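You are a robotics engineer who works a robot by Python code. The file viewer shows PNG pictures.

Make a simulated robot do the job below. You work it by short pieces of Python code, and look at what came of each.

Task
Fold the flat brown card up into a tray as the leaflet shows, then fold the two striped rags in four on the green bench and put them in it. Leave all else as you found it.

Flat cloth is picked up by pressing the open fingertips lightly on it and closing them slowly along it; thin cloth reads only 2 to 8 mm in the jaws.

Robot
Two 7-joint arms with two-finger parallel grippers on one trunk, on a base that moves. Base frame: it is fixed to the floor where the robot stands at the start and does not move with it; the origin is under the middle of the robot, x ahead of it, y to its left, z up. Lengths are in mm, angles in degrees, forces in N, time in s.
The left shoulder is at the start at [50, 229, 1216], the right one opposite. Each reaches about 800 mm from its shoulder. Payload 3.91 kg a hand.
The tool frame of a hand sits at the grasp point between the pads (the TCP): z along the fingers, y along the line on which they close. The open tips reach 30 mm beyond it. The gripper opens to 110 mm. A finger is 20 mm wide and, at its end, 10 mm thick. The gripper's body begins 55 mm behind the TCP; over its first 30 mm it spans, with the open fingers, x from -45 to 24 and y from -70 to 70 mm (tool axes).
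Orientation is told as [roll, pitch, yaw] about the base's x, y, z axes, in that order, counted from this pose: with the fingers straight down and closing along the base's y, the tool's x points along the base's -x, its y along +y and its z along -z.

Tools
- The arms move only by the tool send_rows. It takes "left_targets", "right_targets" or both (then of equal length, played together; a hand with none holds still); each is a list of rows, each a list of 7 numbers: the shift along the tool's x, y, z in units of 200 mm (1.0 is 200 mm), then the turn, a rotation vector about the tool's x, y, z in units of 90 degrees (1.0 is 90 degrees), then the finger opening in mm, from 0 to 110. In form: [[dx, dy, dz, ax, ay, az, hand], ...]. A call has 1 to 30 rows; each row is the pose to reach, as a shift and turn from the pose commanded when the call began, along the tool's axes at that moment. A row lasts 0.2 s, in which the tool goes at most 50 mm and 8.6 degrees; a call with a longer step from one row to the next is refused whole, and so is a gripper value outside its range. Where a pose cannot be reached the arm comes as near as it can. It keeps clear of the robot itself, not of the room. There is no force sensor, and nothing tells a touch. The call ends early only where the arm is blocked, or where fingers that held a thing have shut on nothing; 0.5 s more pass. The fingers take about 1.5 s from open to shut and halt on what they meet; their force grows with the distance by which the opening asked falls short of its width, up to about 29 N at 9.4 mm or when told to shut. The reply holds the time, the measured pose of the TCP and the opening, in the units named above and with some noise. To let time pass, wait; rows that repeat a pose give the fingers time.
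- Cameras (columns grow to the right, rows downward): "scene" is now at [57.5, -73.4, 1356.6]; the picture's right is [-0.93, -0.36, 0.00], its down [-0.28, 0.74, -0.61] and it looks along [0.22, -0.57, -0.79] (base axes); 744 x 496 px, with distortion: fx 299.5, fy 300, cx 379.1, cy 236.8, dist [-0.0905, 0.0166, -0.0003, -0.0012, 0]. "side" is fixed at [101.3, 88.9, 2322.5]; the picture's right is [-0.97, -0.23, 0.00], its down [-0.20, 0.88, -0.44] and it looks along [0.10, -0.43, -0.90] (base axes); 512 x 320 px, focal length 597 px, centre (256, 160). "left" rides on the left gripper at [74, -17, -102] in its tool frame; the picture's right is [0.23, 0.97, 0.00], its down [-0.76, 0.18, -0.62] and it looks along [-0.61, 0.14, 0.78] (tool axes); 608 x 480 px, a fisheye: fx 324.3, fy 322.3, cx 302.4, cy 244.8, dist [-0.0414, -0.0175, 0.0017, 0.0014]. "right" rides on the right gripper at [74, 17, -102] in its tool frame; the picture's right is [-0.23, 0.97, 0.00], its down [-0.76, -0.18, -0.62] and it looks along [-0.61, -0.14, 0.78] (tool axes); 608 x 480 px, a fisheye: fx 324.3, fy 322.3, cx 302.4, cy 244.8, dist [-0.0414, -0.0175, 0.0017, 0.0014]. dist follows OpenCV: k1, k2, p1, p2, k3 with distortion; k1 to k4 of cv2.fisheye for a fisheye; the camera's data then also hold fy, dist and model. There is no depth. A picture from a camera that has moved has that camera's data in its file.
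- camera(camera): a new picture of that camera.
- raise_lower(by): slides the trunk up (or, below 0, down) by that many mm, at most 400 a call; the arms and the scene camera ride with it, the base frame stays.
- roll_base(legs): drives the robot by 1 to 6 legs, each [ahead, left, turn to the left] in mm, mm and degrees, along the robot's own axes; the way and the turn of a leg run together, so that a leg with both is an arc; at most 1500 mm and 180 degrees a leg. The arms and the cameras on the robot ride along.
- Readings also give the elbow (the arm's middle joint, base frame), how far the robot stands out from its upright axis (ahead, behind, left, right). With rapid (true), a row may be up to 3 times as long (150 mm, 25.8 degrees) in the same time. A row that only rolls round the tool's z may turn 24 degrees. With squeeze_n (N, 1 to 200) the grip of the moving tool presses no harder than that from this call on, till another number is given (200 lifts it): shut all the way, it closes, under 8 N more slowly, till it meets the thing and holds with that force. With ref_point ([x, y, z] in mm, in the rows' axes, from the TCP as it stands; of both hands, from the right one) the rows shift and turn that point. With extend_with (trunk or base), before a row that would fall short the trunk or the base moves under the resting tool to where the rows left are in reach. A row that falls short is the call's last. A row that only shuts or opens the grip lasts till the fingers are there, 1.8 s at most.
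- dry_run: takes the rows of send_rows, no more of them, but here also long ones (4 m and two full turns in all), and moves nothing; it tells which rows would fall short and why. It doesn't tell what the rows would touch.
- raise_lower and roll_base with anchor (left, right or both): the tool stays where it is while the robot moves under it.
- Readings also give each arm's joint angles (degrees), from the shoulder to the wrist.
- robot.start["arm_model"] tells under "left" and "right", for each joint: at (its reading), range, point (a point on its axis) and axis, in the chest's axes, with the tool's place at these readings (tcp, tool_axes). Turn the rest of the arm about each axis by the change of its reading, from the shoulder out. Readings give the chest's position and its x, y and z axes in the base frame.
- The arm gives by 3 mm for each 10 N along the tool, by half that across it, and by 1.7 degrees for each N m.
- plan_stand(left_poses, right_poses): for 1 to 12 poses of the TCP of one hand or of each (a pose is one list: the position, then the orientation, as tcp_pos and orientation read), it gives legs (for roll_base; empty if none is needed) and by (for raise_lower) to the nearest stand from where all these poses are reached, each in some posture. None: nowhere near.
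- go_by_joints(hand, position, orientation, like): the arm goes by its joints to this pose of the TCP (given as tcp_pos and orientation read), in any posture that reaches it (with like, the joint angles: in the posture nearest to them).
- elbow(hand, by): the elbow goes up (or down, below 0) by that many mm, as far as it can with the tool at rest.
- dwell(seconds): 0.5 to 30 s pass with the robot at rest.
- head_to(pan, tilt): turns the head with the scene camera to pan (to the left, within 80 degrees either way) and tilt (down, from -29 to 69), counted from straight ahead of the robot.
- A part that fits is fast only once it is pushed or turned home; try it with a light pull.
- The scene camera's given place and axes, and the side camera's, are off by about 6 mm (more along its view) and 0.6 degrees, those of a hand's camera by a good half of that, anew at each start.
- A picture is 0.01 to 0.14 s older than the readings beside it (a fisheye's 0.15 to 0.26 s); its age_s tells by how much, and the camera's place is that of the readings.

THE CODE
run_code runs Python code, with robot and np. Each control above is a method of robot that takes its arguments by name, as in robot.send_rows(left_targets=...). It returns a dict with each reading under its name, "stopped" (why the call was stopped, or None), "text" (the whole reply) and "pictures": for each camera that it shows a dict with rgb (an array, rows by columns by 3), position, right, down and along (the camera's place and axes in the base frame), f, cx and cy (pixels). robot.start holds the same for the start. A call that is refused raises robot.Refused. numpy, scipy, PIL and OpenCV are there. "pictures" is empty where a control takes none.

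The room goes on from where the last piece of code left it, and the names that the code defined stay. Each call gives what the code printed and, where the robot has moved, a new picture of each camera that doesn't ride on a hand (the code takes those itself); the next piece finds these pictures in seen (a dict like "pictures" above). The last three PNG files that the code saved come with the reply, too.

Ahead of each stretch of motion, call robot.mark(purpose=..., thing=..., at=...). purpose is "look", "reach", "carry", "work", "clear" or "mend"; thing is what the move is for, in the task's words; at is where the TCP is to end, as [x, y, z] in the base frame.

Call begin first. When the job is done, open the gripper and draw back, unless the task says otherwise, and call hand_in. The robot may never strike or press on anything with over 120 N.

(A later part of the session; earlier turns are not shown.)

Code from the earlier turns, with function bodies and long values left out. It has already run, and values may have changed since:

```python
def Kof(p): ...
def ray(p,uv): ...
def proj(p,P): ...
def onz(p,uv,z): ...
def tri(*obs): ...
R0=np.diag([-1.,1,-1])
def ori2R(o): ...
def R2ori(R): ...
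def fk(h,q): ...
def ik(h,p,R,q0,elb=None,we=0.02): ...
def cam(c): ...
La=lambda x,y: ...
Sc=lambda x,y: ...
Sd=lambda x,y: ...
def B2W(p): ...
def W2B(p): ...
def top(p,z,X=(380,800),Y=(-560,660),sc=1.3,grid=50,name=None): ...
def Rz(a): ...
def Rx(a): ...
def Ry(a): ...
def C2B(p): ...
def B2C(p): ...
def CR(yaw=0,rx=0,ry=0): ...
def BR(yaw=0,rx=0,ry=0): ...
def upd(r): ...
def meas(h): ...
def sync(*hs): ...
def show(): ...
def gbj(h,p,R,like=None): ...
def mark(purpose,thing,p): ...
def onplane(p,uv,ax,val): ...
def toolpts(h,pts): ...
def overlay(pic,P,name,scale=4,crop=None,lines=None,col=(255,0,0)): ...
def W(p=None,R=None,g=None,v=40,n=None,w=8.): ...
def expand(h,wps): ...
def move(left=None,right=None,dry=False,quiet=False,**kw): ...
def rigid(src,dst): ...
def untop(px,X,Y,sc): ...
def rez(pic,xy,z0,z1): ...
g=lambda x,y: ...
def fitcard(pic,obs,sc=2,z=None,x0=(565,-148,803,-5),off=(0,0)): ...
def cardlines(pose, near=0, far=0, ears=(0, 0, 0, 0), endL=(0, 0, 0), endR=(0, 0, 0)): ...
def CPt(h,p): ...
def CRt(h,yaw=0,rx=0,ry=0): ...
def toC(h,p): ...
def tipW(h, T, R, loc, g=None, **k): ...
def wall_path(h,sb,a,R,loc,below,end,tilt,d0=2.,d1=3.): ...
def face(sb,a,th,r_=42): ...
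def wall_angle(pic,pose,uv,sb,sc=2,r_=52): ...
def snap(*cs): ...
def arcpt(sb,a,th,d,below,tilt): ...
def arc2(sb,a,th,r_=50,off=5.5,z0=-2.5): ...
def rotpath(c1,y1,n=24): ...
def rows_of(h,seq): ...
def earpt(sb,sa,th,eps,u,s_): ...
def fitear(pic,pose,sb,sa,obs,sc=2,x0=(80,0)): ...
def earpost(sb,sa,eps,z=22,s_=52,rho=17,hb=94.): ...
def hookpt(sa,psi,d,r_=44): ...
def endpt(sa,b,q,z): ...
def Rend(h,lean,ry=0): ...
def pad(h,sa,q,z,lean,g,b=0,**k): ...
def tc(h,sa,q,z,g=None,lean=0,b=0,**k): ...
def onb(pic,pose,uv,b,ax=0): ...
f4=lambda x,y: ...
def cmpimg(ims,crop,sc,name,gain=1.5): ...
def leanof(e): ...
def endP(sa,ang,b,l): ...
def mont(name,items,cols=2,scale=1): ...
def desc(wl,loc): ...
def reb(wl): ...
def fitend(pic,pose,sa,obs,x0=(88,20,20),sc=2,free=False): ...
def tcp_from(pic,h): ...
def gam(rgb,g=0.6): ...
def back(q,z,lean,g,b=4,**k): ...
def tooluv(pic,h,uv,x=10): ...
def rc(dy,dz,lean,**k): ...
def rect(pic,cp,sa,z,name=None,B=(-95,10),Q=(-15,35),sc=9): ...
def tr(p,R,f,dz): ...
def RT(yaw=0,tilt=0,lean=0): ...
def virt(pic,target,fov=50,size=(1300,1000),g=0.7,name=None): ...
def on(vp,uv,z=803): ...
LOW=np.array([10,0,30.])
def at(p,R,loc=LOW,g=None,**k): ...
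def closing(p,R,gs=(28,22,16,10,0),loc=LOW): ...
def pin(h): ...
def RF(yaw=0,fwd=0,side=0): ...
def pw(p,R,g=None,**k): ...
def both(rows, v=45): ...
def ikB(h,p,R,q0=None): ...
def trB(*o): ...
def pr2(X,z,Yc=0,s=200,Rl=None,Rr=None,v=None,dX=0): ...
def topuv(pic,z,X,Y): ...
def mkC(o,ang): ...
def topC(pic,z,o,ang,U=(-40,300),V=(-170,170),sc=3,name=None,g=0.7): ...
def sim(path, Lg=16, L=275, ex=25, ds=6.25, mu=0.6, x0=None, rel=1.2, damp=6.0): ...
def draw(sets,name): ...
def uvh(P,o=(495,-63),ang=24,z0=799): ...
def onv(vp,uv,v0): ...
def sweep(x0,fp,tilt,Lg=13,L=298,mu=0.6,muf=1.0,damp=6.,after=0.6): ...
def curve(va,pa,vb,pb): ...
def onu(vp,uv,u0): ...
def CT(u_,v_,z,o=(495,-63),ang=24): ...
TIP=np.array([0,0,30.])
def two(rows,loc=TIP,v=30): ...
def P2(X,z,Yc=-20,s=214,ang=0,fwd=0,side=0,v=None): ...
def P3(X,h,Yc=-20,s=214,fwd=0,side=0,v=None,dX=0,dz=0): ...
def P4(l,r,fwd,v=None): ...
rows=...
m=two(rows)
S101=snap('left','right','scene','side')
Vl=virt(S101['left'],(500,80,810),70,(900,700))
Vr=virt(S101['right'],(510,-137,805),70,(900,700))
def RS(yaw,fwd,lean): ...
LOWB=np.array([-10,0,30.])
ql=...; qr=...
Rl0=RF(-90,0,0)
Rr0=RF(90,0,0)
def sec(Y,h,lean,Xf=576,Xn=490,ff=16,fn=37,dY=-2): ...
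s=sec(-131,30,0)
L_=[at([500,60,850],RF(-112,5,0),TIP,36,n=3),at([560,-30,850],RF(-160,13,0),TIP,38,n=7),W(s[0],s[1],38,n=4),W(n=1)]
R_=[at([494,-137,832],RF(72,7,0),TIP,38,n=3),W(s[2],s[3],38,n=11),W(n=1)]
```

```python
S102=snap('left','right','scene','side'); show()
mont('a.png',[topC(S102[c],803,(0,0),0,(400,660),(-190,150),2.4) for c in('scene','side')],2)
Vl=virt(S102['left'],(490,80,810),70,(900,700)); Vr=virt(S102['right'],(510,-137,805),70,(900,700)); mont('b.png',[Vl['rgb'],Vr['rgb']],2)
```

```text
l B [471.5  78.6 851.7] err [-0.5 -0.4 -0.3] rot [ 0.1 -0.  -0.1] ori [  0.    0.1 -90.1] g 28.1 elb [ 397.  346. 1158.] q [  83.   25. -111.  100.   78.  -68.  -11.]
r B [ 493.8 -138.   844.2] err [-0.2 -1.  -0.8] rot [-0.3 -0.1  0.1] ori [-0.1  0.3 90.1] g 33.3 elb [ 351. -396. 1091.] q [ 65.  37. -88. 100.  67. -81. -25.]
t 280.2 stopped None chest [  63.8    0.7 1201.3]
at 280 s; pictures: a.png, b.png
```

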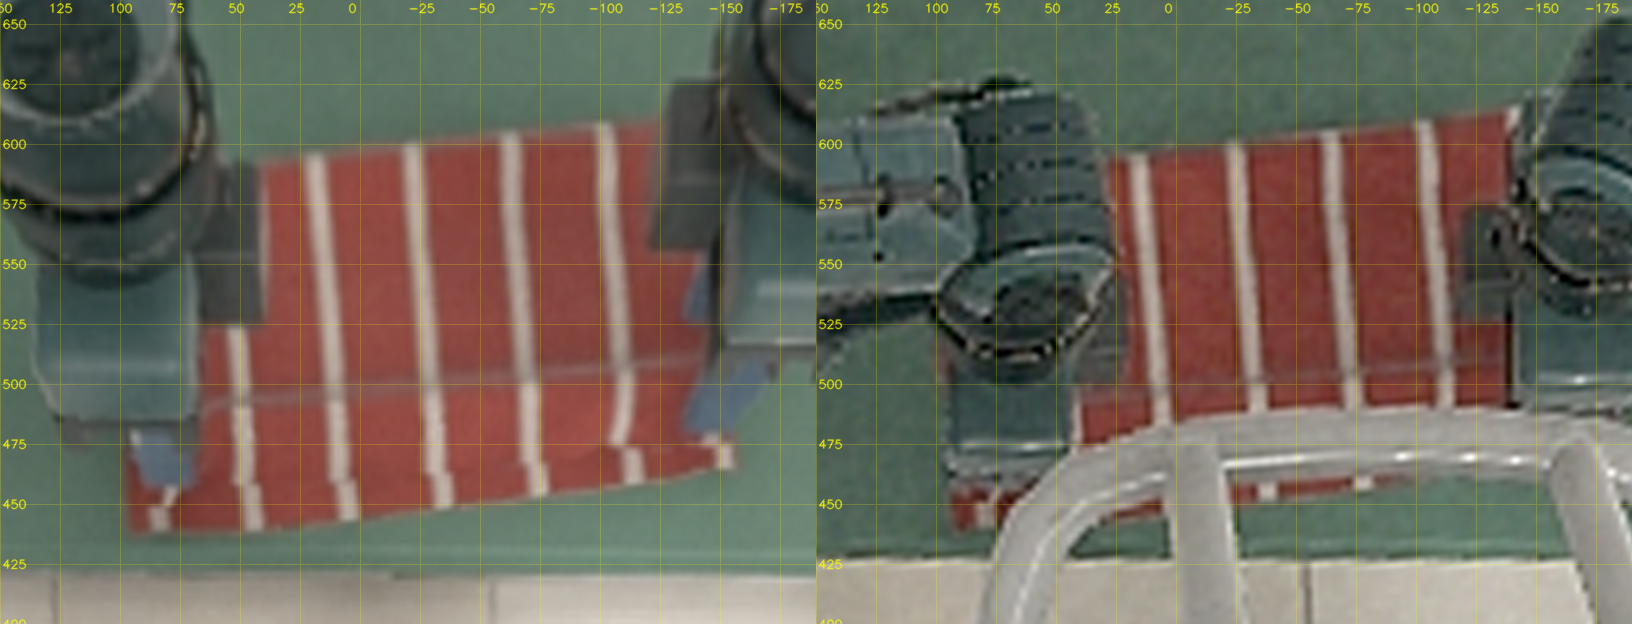

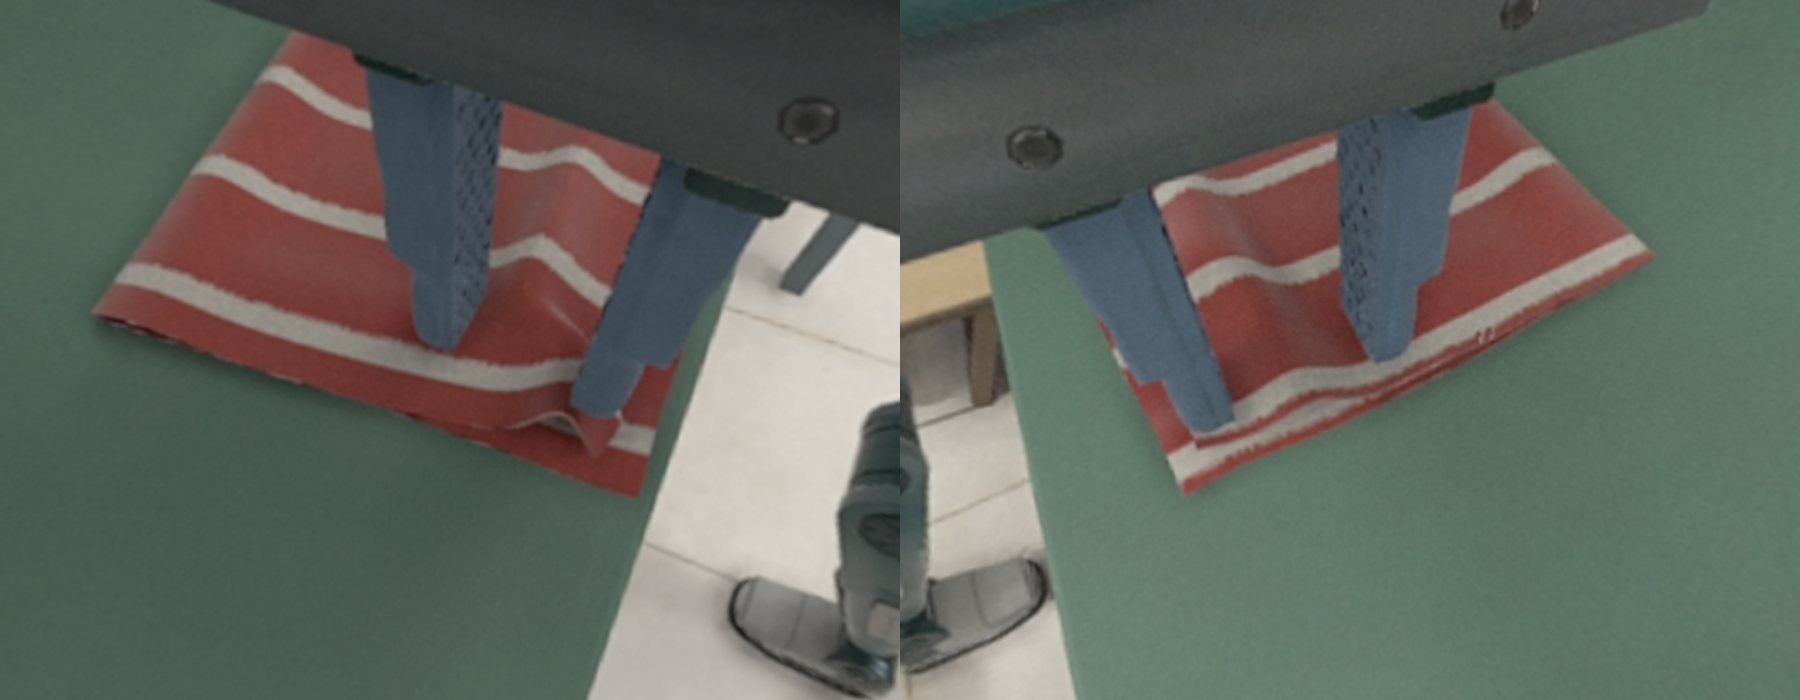

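```python
O2=(451,-29); A2=5.5
def sec(v_,h,lean,uf=117,un=28,ff=15,fn=37,dv=(-4,3)):
    Rl=Rz(A2)@RS(180,ff,lean); Rr=Rz(A2)@RS(0,fn,lean)
    return (CT(uf,v_+dv[0],805+h,O2,A2)-Rl@LOWB,Rl,CT(un,v_+dv[1],799+h,O2,A2)-Rr@LOW,Rr)
s=sec(-103,30,0)
L_=[at([495,62,850],RF(-111,5,0),TIP,36,n=3),at([560,-25,850],RF(-156,13,0),TIP,38,n=7),W(s[0],s[1],38,n=4),W(n=1)]
R_=[at([493,-136,832],RF(72,7,0),TIP,38,n=3),W(s[2],s[3],38,n=11),W(n=1)]
r=move(left=L_,right=R_,dry=True)
mark('reach','red striped rag, right edge',s[0])
move(left=L_,right=R_)
S103=snap('left','right','scene','side')
mont('a.png',[topC(S103['left'],805,O2,A2,(-20,180),(-160,-40),4.5),topC(S103['right'],796,O2,A2,(-20,180),(-160,-40),4.5)],2)
mont('b.png',[gam(S103['left']['rgb'],.7),gam(S103['right']['rgb'],.7)],2,1.4)
```

```text
15 rows; every row is in reach
l B [ 579.  -124.5  866.4] err [-0.6 -0.3 -0.2] rot [0.2 0.  0.3] ori [  -0.2   15.  -174.3] g 39.0 elb [ 399.  122. 1148.] q [  81.  -17. -111.   49.   80.  -67. -102.]
r B [ 478.3 -127.3  858.2] err [-0.1 -0.5 -0.8] rot [ 0.  -0.  -0.1] ori [  0.  -37.    5.4] g 38.2 elb [ 277. -425. 1025.] q [ 41.  43. -77. 123.  14. -78.  74.]
t 283.5 stopped None chest [  63.8    0.8 1201.3]
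at 284 s; pictures: scene, side, a.png, b.png
```

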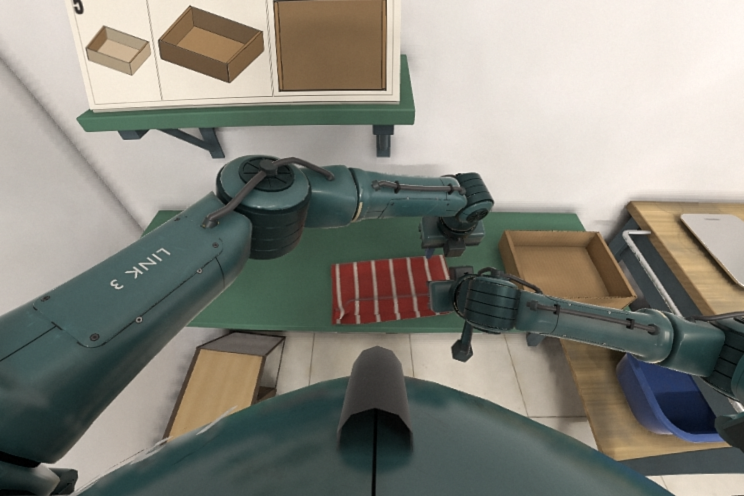

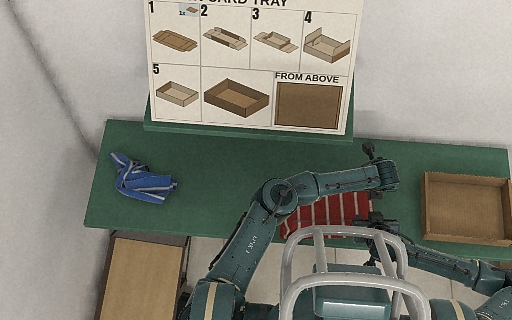

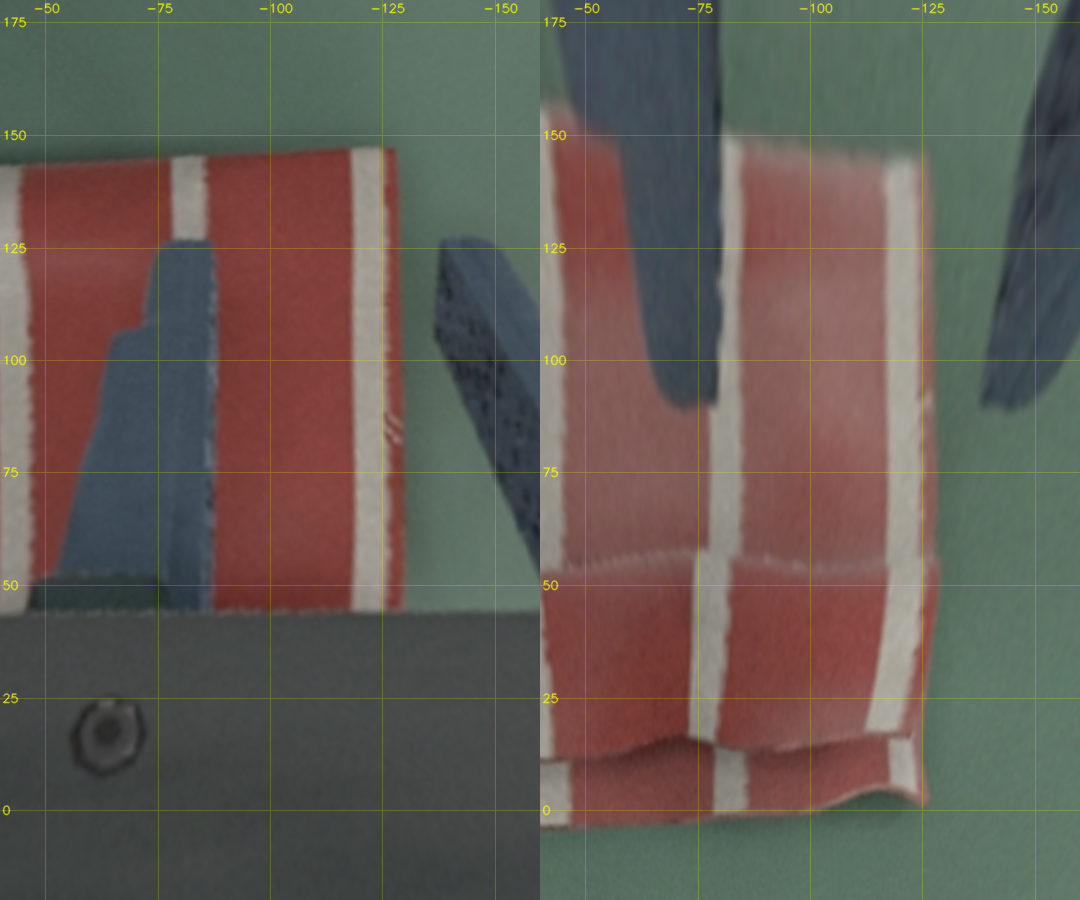

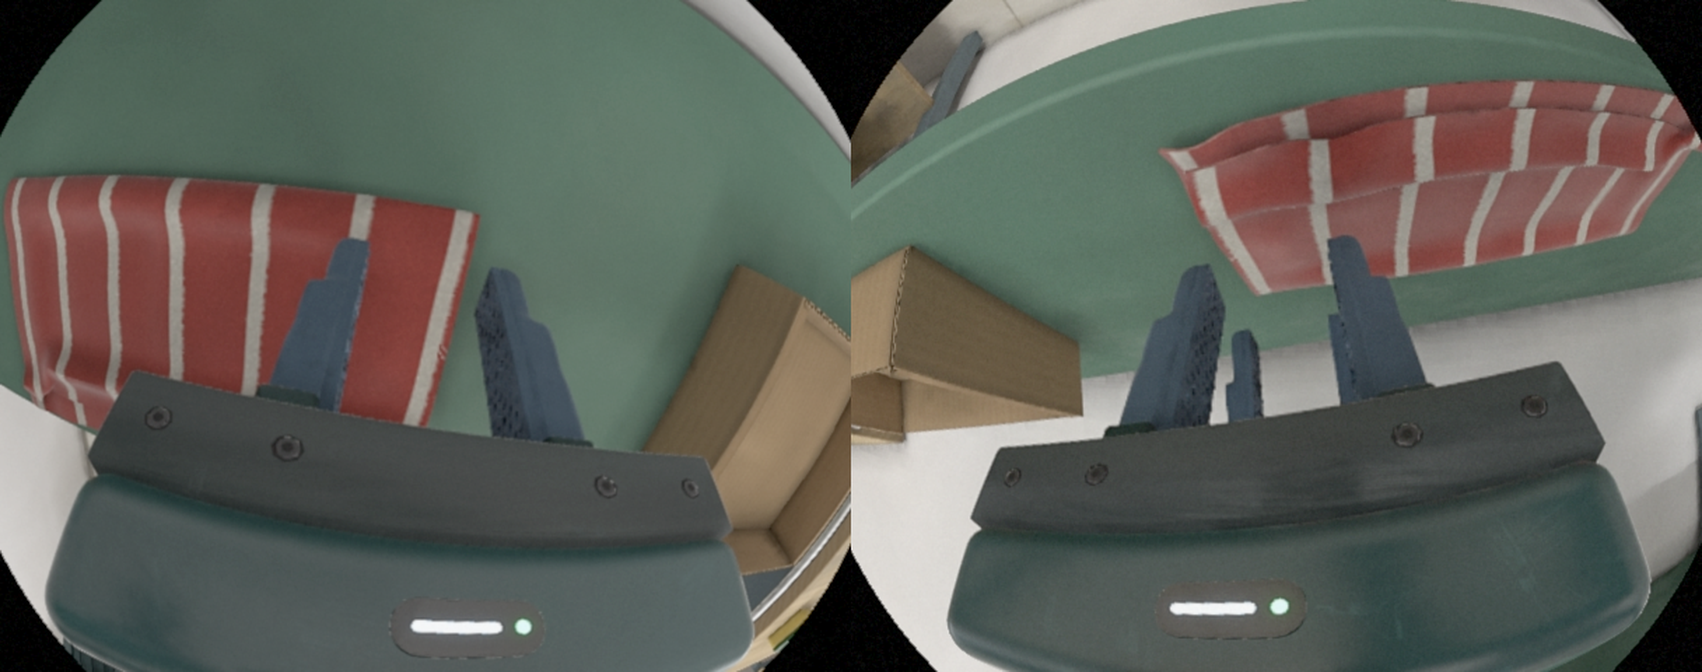

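```python
def secp(vl,vr,zl,zr,lean=0,uf=117,un=28,ff=15,fn=37):
    Rl=Rz(A2)@RS(180,ff,lean); Rr=Rz(A2)@RS(0,fn,lean)
    return (CT(uf,vl,zl,O2,A2)-Rl@LOWB,Rl,CT(un,vr,zr,O2,A2)-Rr@LOW,Rr)
s1=secp(-105,-100,813,804); s=secp(-105,-100,804.5,795)
move(left=[W(s1[0],s1[1],n=2),W(s[0],s[1],n=2),W(n=1)],right=[W(s1[2],s1[3],n=2),W(s[2],s[3],n=2),W(n=1)])
S104=snap('left','right')
V3=virt(S104['left'],CT(120,-105,806,O2,A2),45,(900,700)); V4=virt(S104['right'],CT(28,-100,797,O2,A2),45,(900,700))
mont('b.png',[V3['rgb'],V4['rgb']],2)
```

```text
l B [ 578.7 -123.   837.6] err [-0.7 -0.9  1.5] rot [-0.1 -0.3 -0.2] ori [   0.1   15.3 -174.7] g 38.0 elb [ 393.  117. 1129.] q [  77.  -18. -112.   45.   78.  -64. -104.]
r B [ 478.5 -127.3  829.9] err [ 0.1 -0.4  4.9] rot [-0.3 -0.6 -0.1] ori [ -0.5 -37.6   5.7] g 38.5 elb [ 270. -421. 1014.] q [ 38.  42. -79. 119.   9. -75.  75.]
t 285.0 stopped None chest [  62.5    0.9 1201.5]
at 285 s; pictures: scene, side, b.png
```

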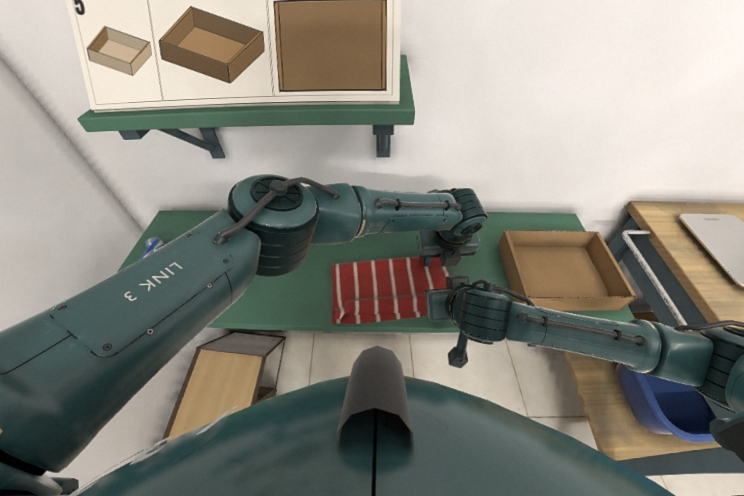

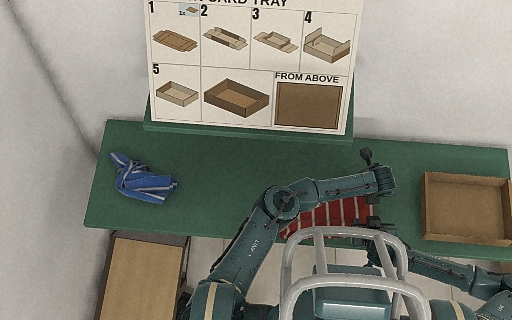

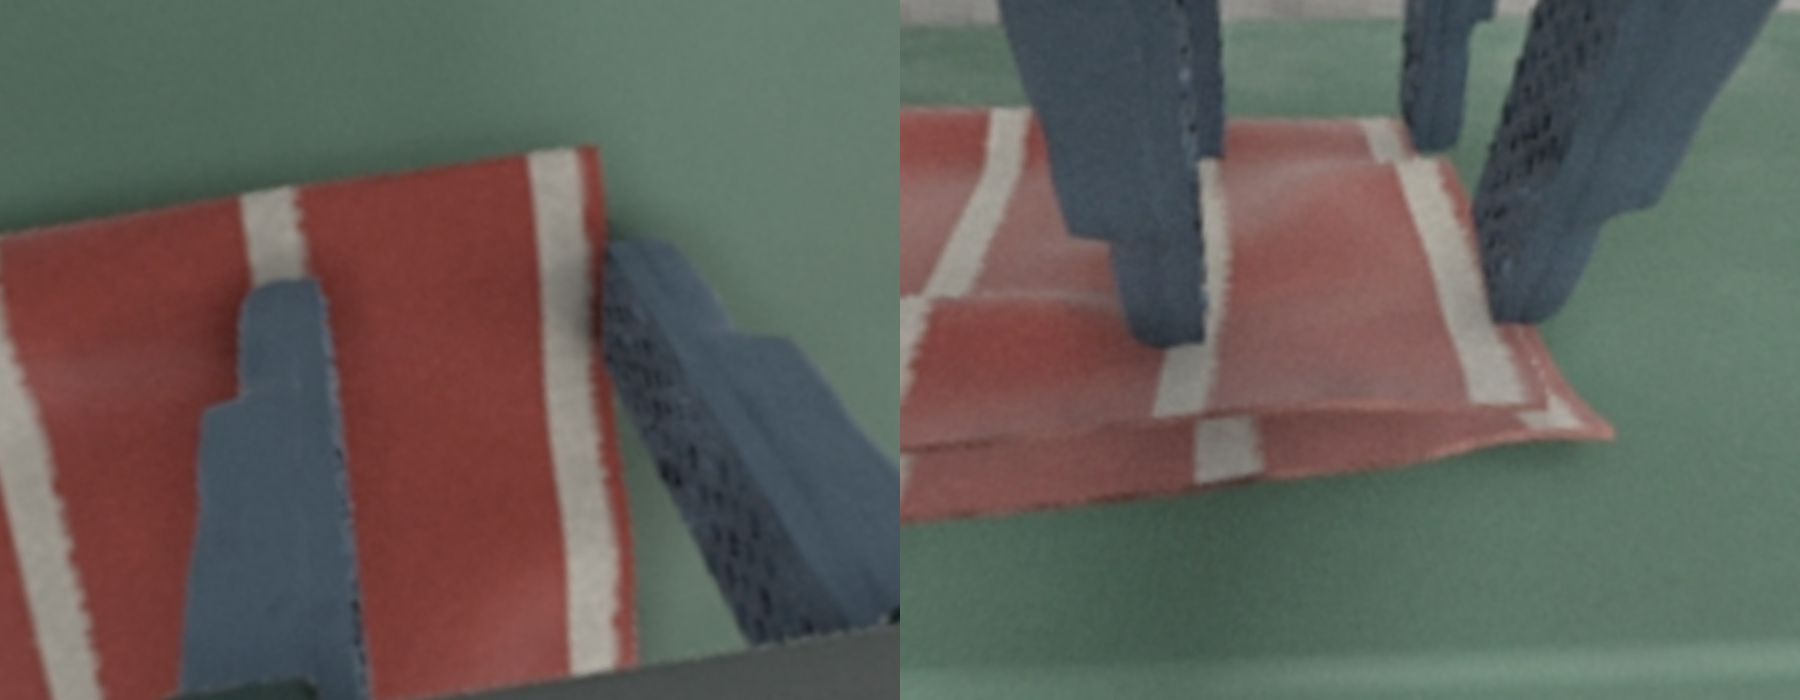

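```python
s1=secp(-103.5,-100,809,796); s2=secp(-101,-100,808,796.5); s=secp(-101,-100,803,796.5)
move(left=[W(s1[0],s1[1],n=1),W(s2[0],s2[1],n=1),W(s[0],s[1],n=2),W(n=1)]+[W(s[0],s[1],g) for g in(30,22,12,0)]+[W(n=1)],
     right=[W(s[2],s[3],n=4),W(n=1)]+[W(s[2],s[3],g) for g in(30,22,12,0)]+[W(n=1)])
S105=snap('left','right')
V3=virt(S105['left'],CT(120,-105,806,O2,A2),45,(900,700)); V4=virt(S105['right'],CT(28,-100,797,O2,A2),45,(900,700))
mont('b.png',[V3['rgb'],V4['rgb']],2)
```

```text
l B [ 578.4 -118.6  837.4] err [-0.6 -0.5  2.8] rot [-0.1  0.1 -0.1] ori [   0.1   14.9 -174.6] g 3.1 elb [ 395.  121. 1132.] q [  78.  -17. -113.   47.   79.  -63. -103.]
r B [ 478.8 -126.7  829.9] err [0.4 0.1 3.4] rot [ 0.  -0.5  0.2] ori [  0.  -37.5   5.7] g 2.6 elb [ 270. -422. 1014.] q [ 38.  42. -78. 119.  10. -74.  75.]
t 292.9 stopped None chest [  62.8    1.  1201.5]
at 293 s; pictures: scene, side, b.png
```

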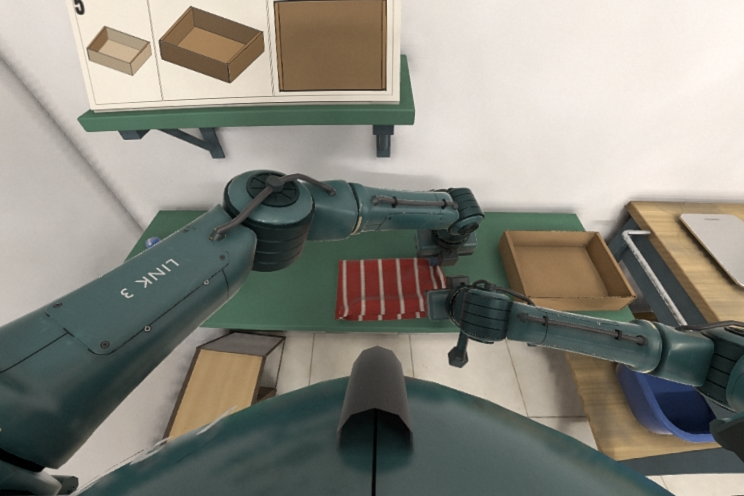

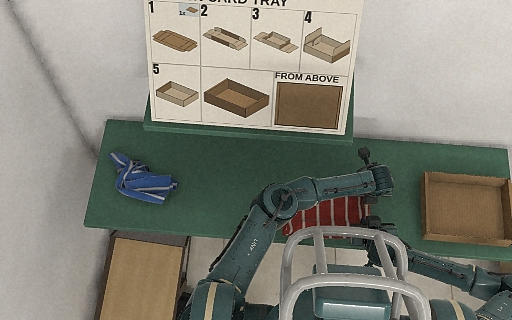

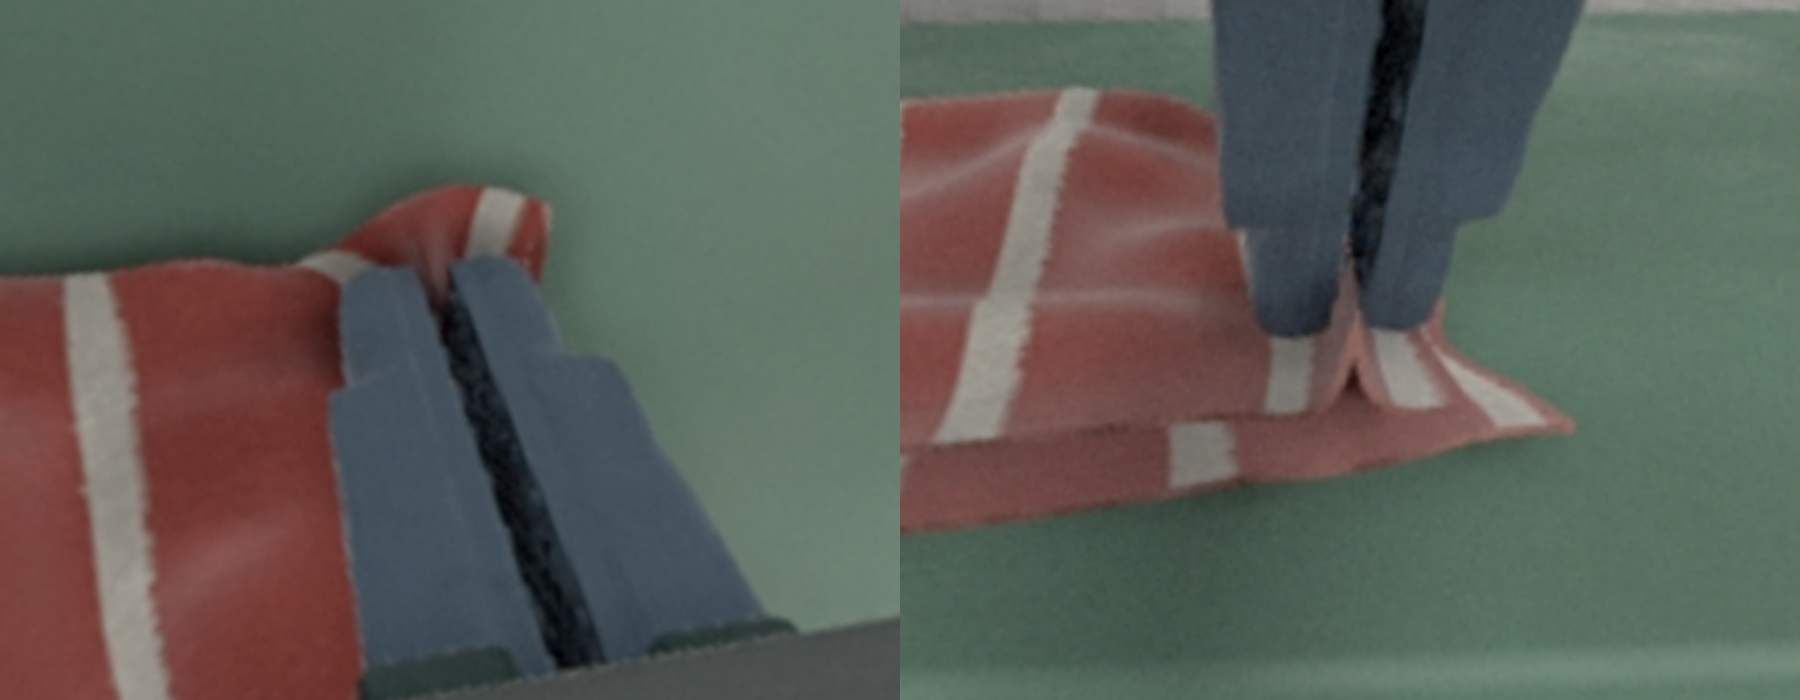

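```python
a1=secp(-101,-100,803,803,un=28); a2=secp(-101,-99,803,806,un=14,fn=29); a3=secp(-101,-99,803,803,un=6,fn=22); a4=secp(-101,-99,803,796,un=6,fn=22)
move(right=[W(a1[2],a1[3],24,n=1),W(a2[2],a2[3],38,n=2),W(a3[2],a3[3],38,n=2),W(a4[2],a4[3],38,n=2),W(n=1)],dry=True)
mark('mend','red striped rag, both layers at the near corner',a4[2])
move(right=[W(a1[2],a1[3],24,n=1),W(a2[2],a2[3],38,n=2),W(a3[2],a3[3],38,n=2),W(a4[2],a4[3],38,n=2),W(n=1)])
S106=snap('right')
V4=virt(S106['right'],CT(12,-100,797,O2,A2),45,(1100,800),name='b.png')
```

```text
8 rows; every row is in reach
l B [ 578.3 -118.6  837.4] err [-0.7 -0.5  2.8] rot [-0.1 -0.  -0.1] ori [   0.1   15.  -174.6] g 3.1 elb [ 395.  121. 1132.] q [  78.  -17. -113.   47.   79.  -63. -103.]
r B [ 465.1 -127.7  831.8] err [ 0.6 -0.6  4.2] rot [ 0.  -0.3 -0.1] ori [  0.  -22.3   5.4] g 37.7 elb [ 289. -415. 1025.] q [ 43.  41. -76. 117.  31. -81.  69.]
t 294.8 stopped None chest [  62.6    0.9 1201.3]
at 295 s; pictures: scene, side, b.png
```

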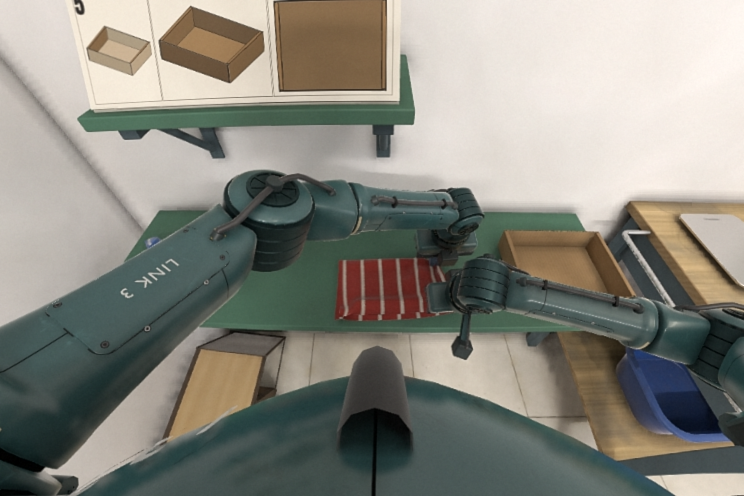

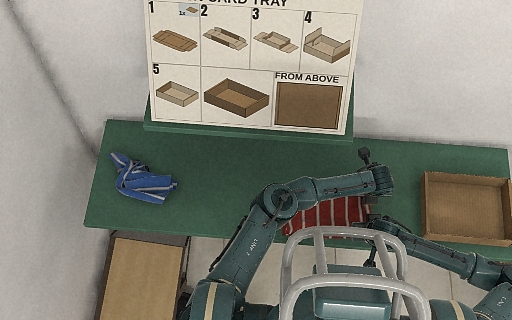

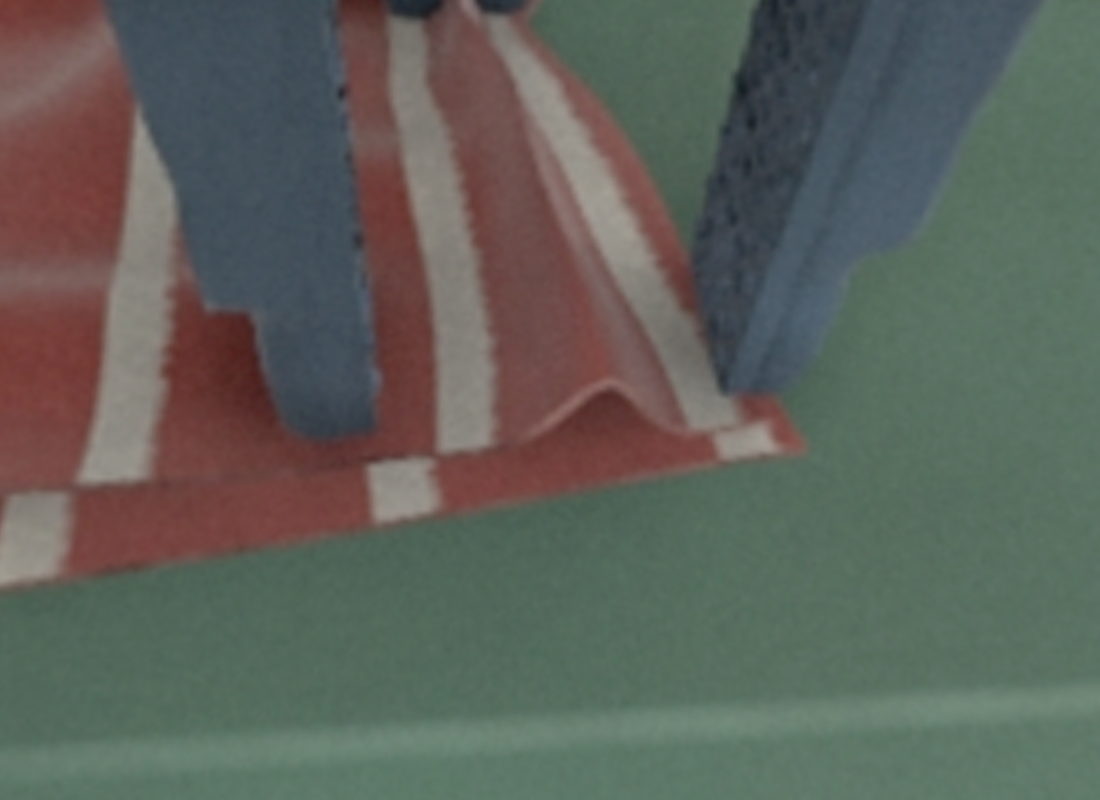

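```python
for z in(796,798,800):
    print(z,[ (nm,uvh(on(V4,uv,z),O2,A2)[:2]) for nm,uv in(('inner tip',(350,437)),('top edge',(350,462)),('bot edge',(340,530)),('outer tip',(750,393)),('top corner',(750,428)),('bot edge o',(750,460)),('corner',(805,452)))])
p,R=meas('right'); print(uvh(p+R@LOW,O2,A2))
```

```text
796 [('inner tip', array([ 10.5, -77. ])), ('top edge', array([  6.4, -76.8])), ('bot edge', array([ -3.8, -75.3])), ('outer tip', array([  10.7, -123.4])), ('top corner', array([   4.7, -121.8])), ('bot edge o', array([  -0.3, -120.3])), ('corner', array([  -0. , -126.7]))]
798 [('inner tip', array([  8.2, -77. ])), ('top edge', array([  4.2, -76.9])), ('bot edge', array([ -5.8, -75.4])), ('outer tip', array([   8.5, -122.6])), ('top corner', array([   2.6, -121. ])), ('bot edge o', array([  -2.4, -119.6])), ('corner', array([  -2.1, -125.8]))]
800 [('inner tip', array([  5.9, -77.2])), ('top edge', array([  2. , -76.9])), ('bot edge', array([ -7.8, -75.6])), ('outer tip', array([   6.2, -121.8])), ('top corner', array([   0.5, -120.2])), ('bot edge o', array([  -4.4, -118.8])), ('corner', array([  -4.1, -124.9]))]
[  6.7 -99.7   1.2]
at 295 s; pictures: none, as the robot has not moved
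```

```python
a1=secp(-101,-99,803,807,un=5,fn=24); a2=secp(-101,-99,803,806,un=-3,fn=30); a4=secp(-101,-99,803,795.5,un=-3.2,fn=30)
move(right=[W(a1[2],a1[3],38,n=1),W(a2[2],a2[3],38,n=2),W(a4[2],a4[3],38,n=2),W(n=1)])
S107=snap('right')
V4=virt(S107['right'],CT(6,-100,797,O2,A2),45,(1100,800),name='b.png')
```

```text
l B [ 578.4 -118.6  837.4] err [-0.6 -0.5  2.8] rot [-0.1  0.1 -0.1] ori [   0.1   14.9 -174.6] g 3.1 elb [ 395.  121. 1132.] q [  78.  -17. -113.   47.   79.  -64. -103.]
r B [ 451.2 -128.7  830.1] err [ 0.2 -0.2  3.6] rot [ 0.1 -0.2 -0.1] ori [  0.1 -30.2   5.3] g 37.4 elb [ 270. -425. 1018.] q [ 39.  43. -78. 122.  18. -79.  74.]
t 296.1 stopped None chest [  62.7    0.8 1201.4]
at 296 s; pictures: scene, side, b.png
```

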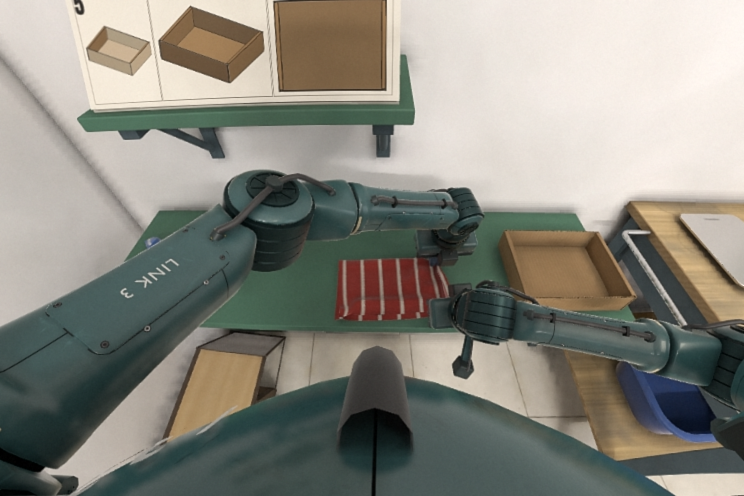

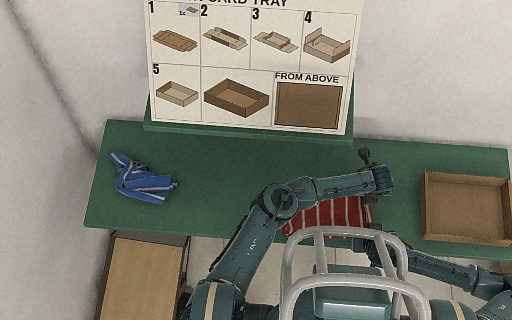

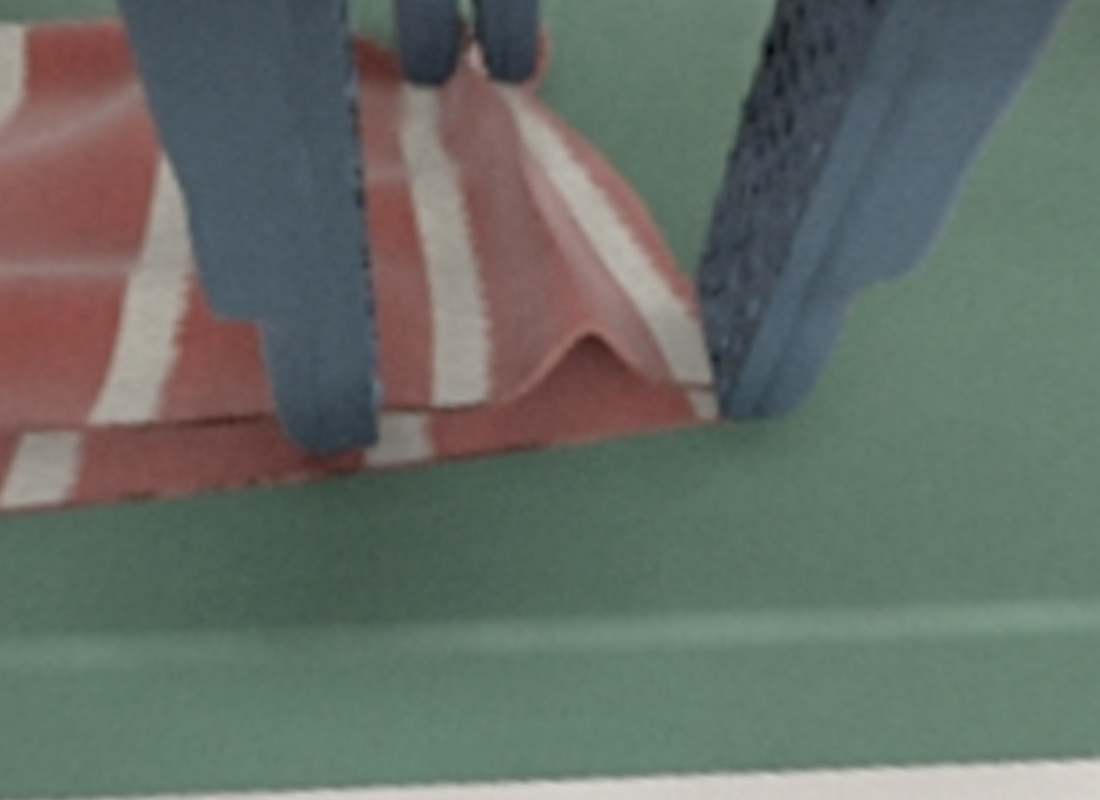

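```python
move(right=[W(a4[2],a4[3],g) for g in(29,21,12,0)]+[W(n=1)])
S108=snap('right','scene')
V4=virt(S108['right'],CT(6,-100,797,O2,A2),45,(1100,800),name='b.png')
topC(S108['scene'],803,(0,0),0,(400,660),(-190,150),3,name='a.png');
```

```text
l B [ 578.4 -118.6  837.4] err [-0.6 -0.5  2.8] rot [-0.2  0.1 -0.2] ori [   0.2   14.9 -174.6] g 3.1 elb [ 395.  122. 1132.] q [  78.  -17. -113.   47.   79.  -64. -103.]
r B [ 451.  -128.1  830.2] err [0.  0.3 3.7] rot [ 0.2 -0.5  0.2] ori [  0.2 -30.5   5.6] g 4.7 elb [ 269. -426. 1018.] q [ 39.  43. -78. 122.  17. -78.  74.]
t 302.7 stopped None chest [  62.8    1.  1201.2]
at 303 s; pictures: scene, side, b.png, a.png
```

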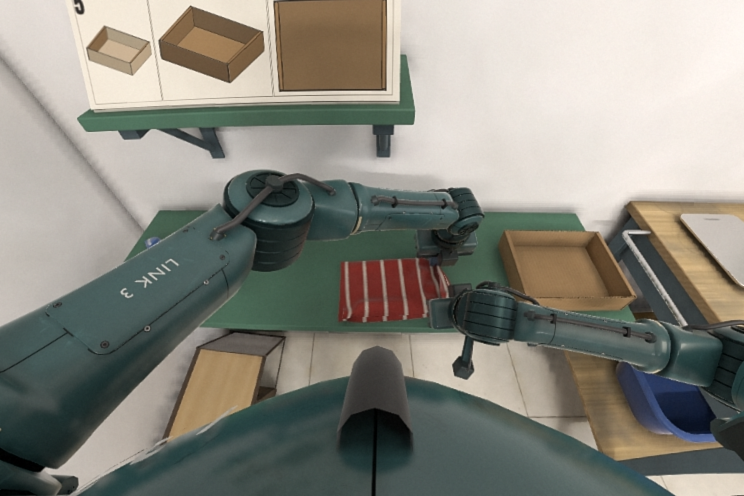

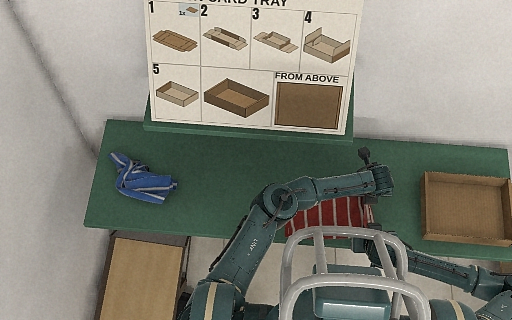

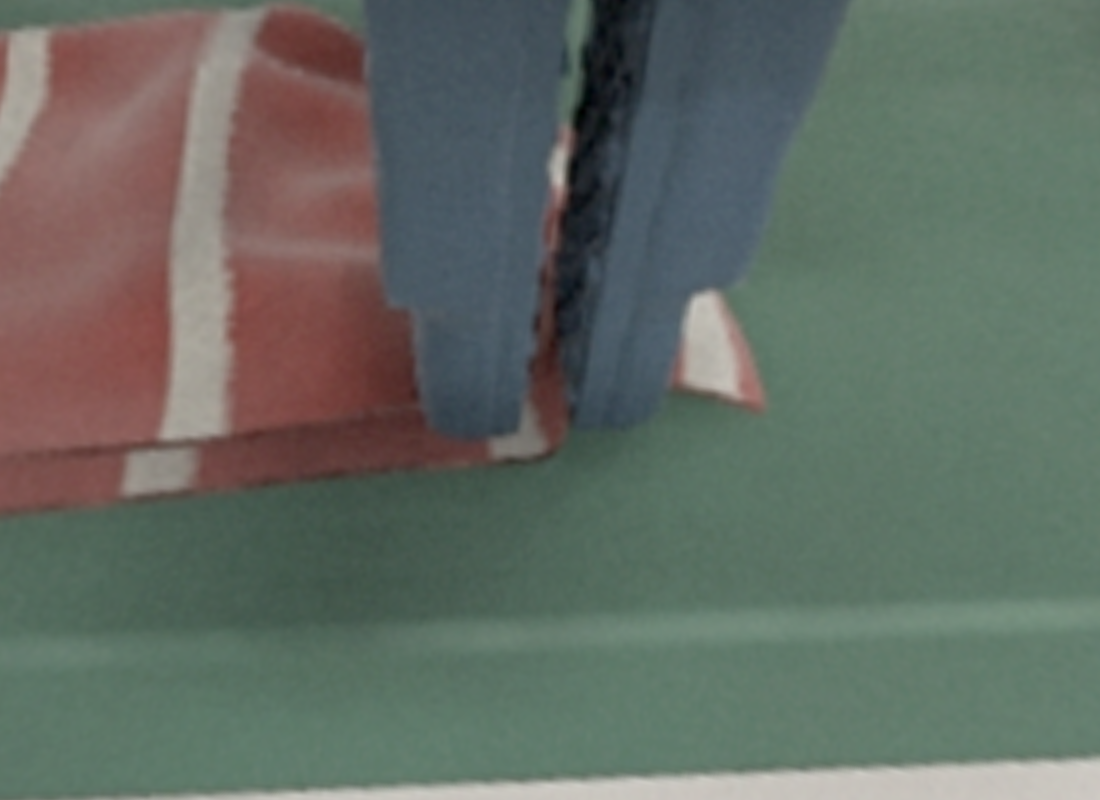

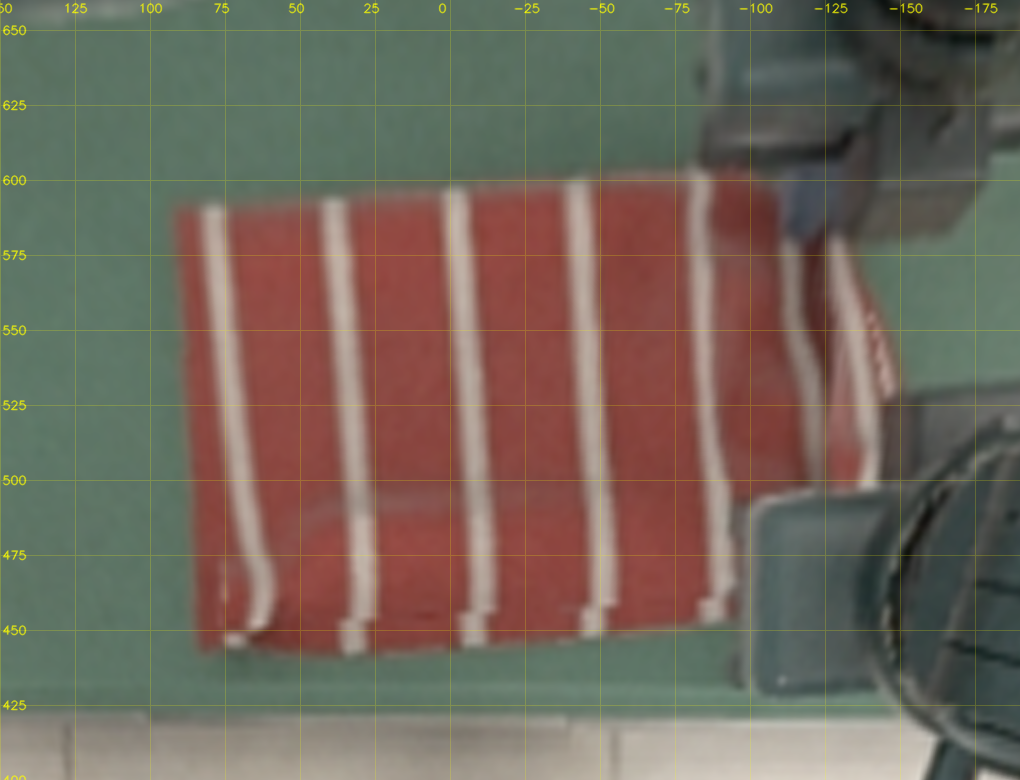

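```python
def sec2(Y,h,lean,ff=15,fn=30,v=None,dY=0):
    Rl=Rz(4.5)@RS(180,ff,lean); Rr=Rz(4.5)@RS(0,fn,lean); k=(Y+124)*np.tan(np.radians(3.3))
    o=(np.array([586.3-k,Y+6+dY,808.+h]),Rl,np.array([466.-k,Y-3-dY,803.5+h]),Rr); return o+((v,) if v else ())
for h in('left','right'): p,R=meas(h); print((p+R@TIP).round(1))
arc1=[sec2(-120,14,-2,v=10),sec2(-100,46,-10,v=22),sec2(-68,70,-19,v=22),sec2(-34,78,-27,v=22)]
arc2=[sec2(2,66,-34,v=22),sec2(30,40,-39,v=20),sec2(43,14,-40,v=14)]
move(**two(arc1+arc2),dry=True)
```

```text
[ 586.1 -118.   808.4]
[ 466.2 -126.6  804.4]
16 rows; every row is in reach
at 303 s; pictures: scene, side
```

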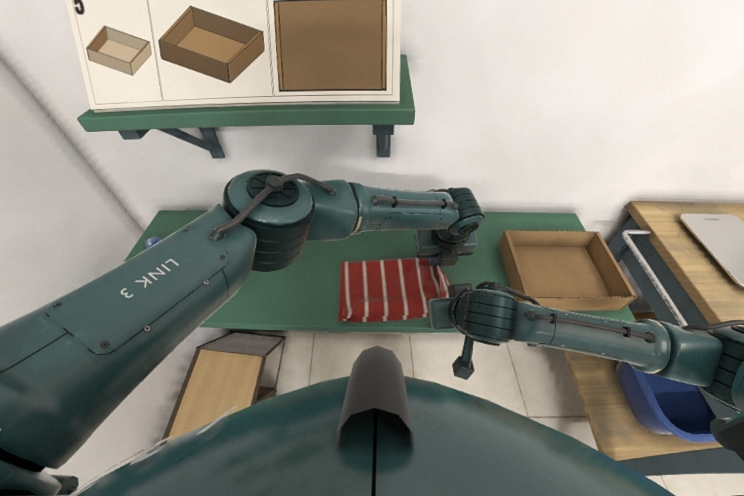

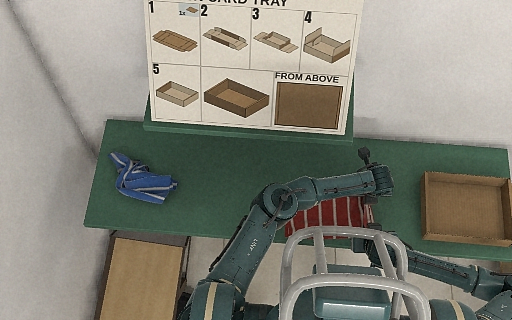

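```python
m=two(arc1)
mark('work','red striped rag, second fold',arc2[-1][0]-arc2[-1][1]@TIP)
move(left=m['left']+[W(n=1)],right=m['right']+[W(n=1)])
S109=snap('left','right','scene')
Vl=virt(S109['left'],(560,-30,840),85,(900,800)); Vr=virt(S109['right'],(480,-30,835),85,(900,800)); mont('b.png',[Vl['rgb'],Vr['rgb']],2)
topC(S109['scene'],803,(0,0),0,(400,660),(-190,150),3,name='a.png');
```

```text
l B [572.2 -16.  912.4] err [-0.2 -0.5  0.6] rot [-0.1  0.1  0. ] ori [  27.9   13.2 -168.5] g 2.3 elb [ 408.  325. 1175.] q [  86.   21. -108.   91.   74.  -42.  -94.]
r B [445.  -26.9 904.5] err [ 0.1 -0.5 -0.1] rot [-0.3  0.2 -0.1] ori [-30.7 -26.2  19.2] g 2.6 elb [ 399. -255. 1077.] q [  67.    9.  -99.  110.   36. -115.   86.]
t 305.0 stopped None chest [  63.6    1.1 1200.8]
at 305 s; pictures: scene, side, b.png, a.png
```

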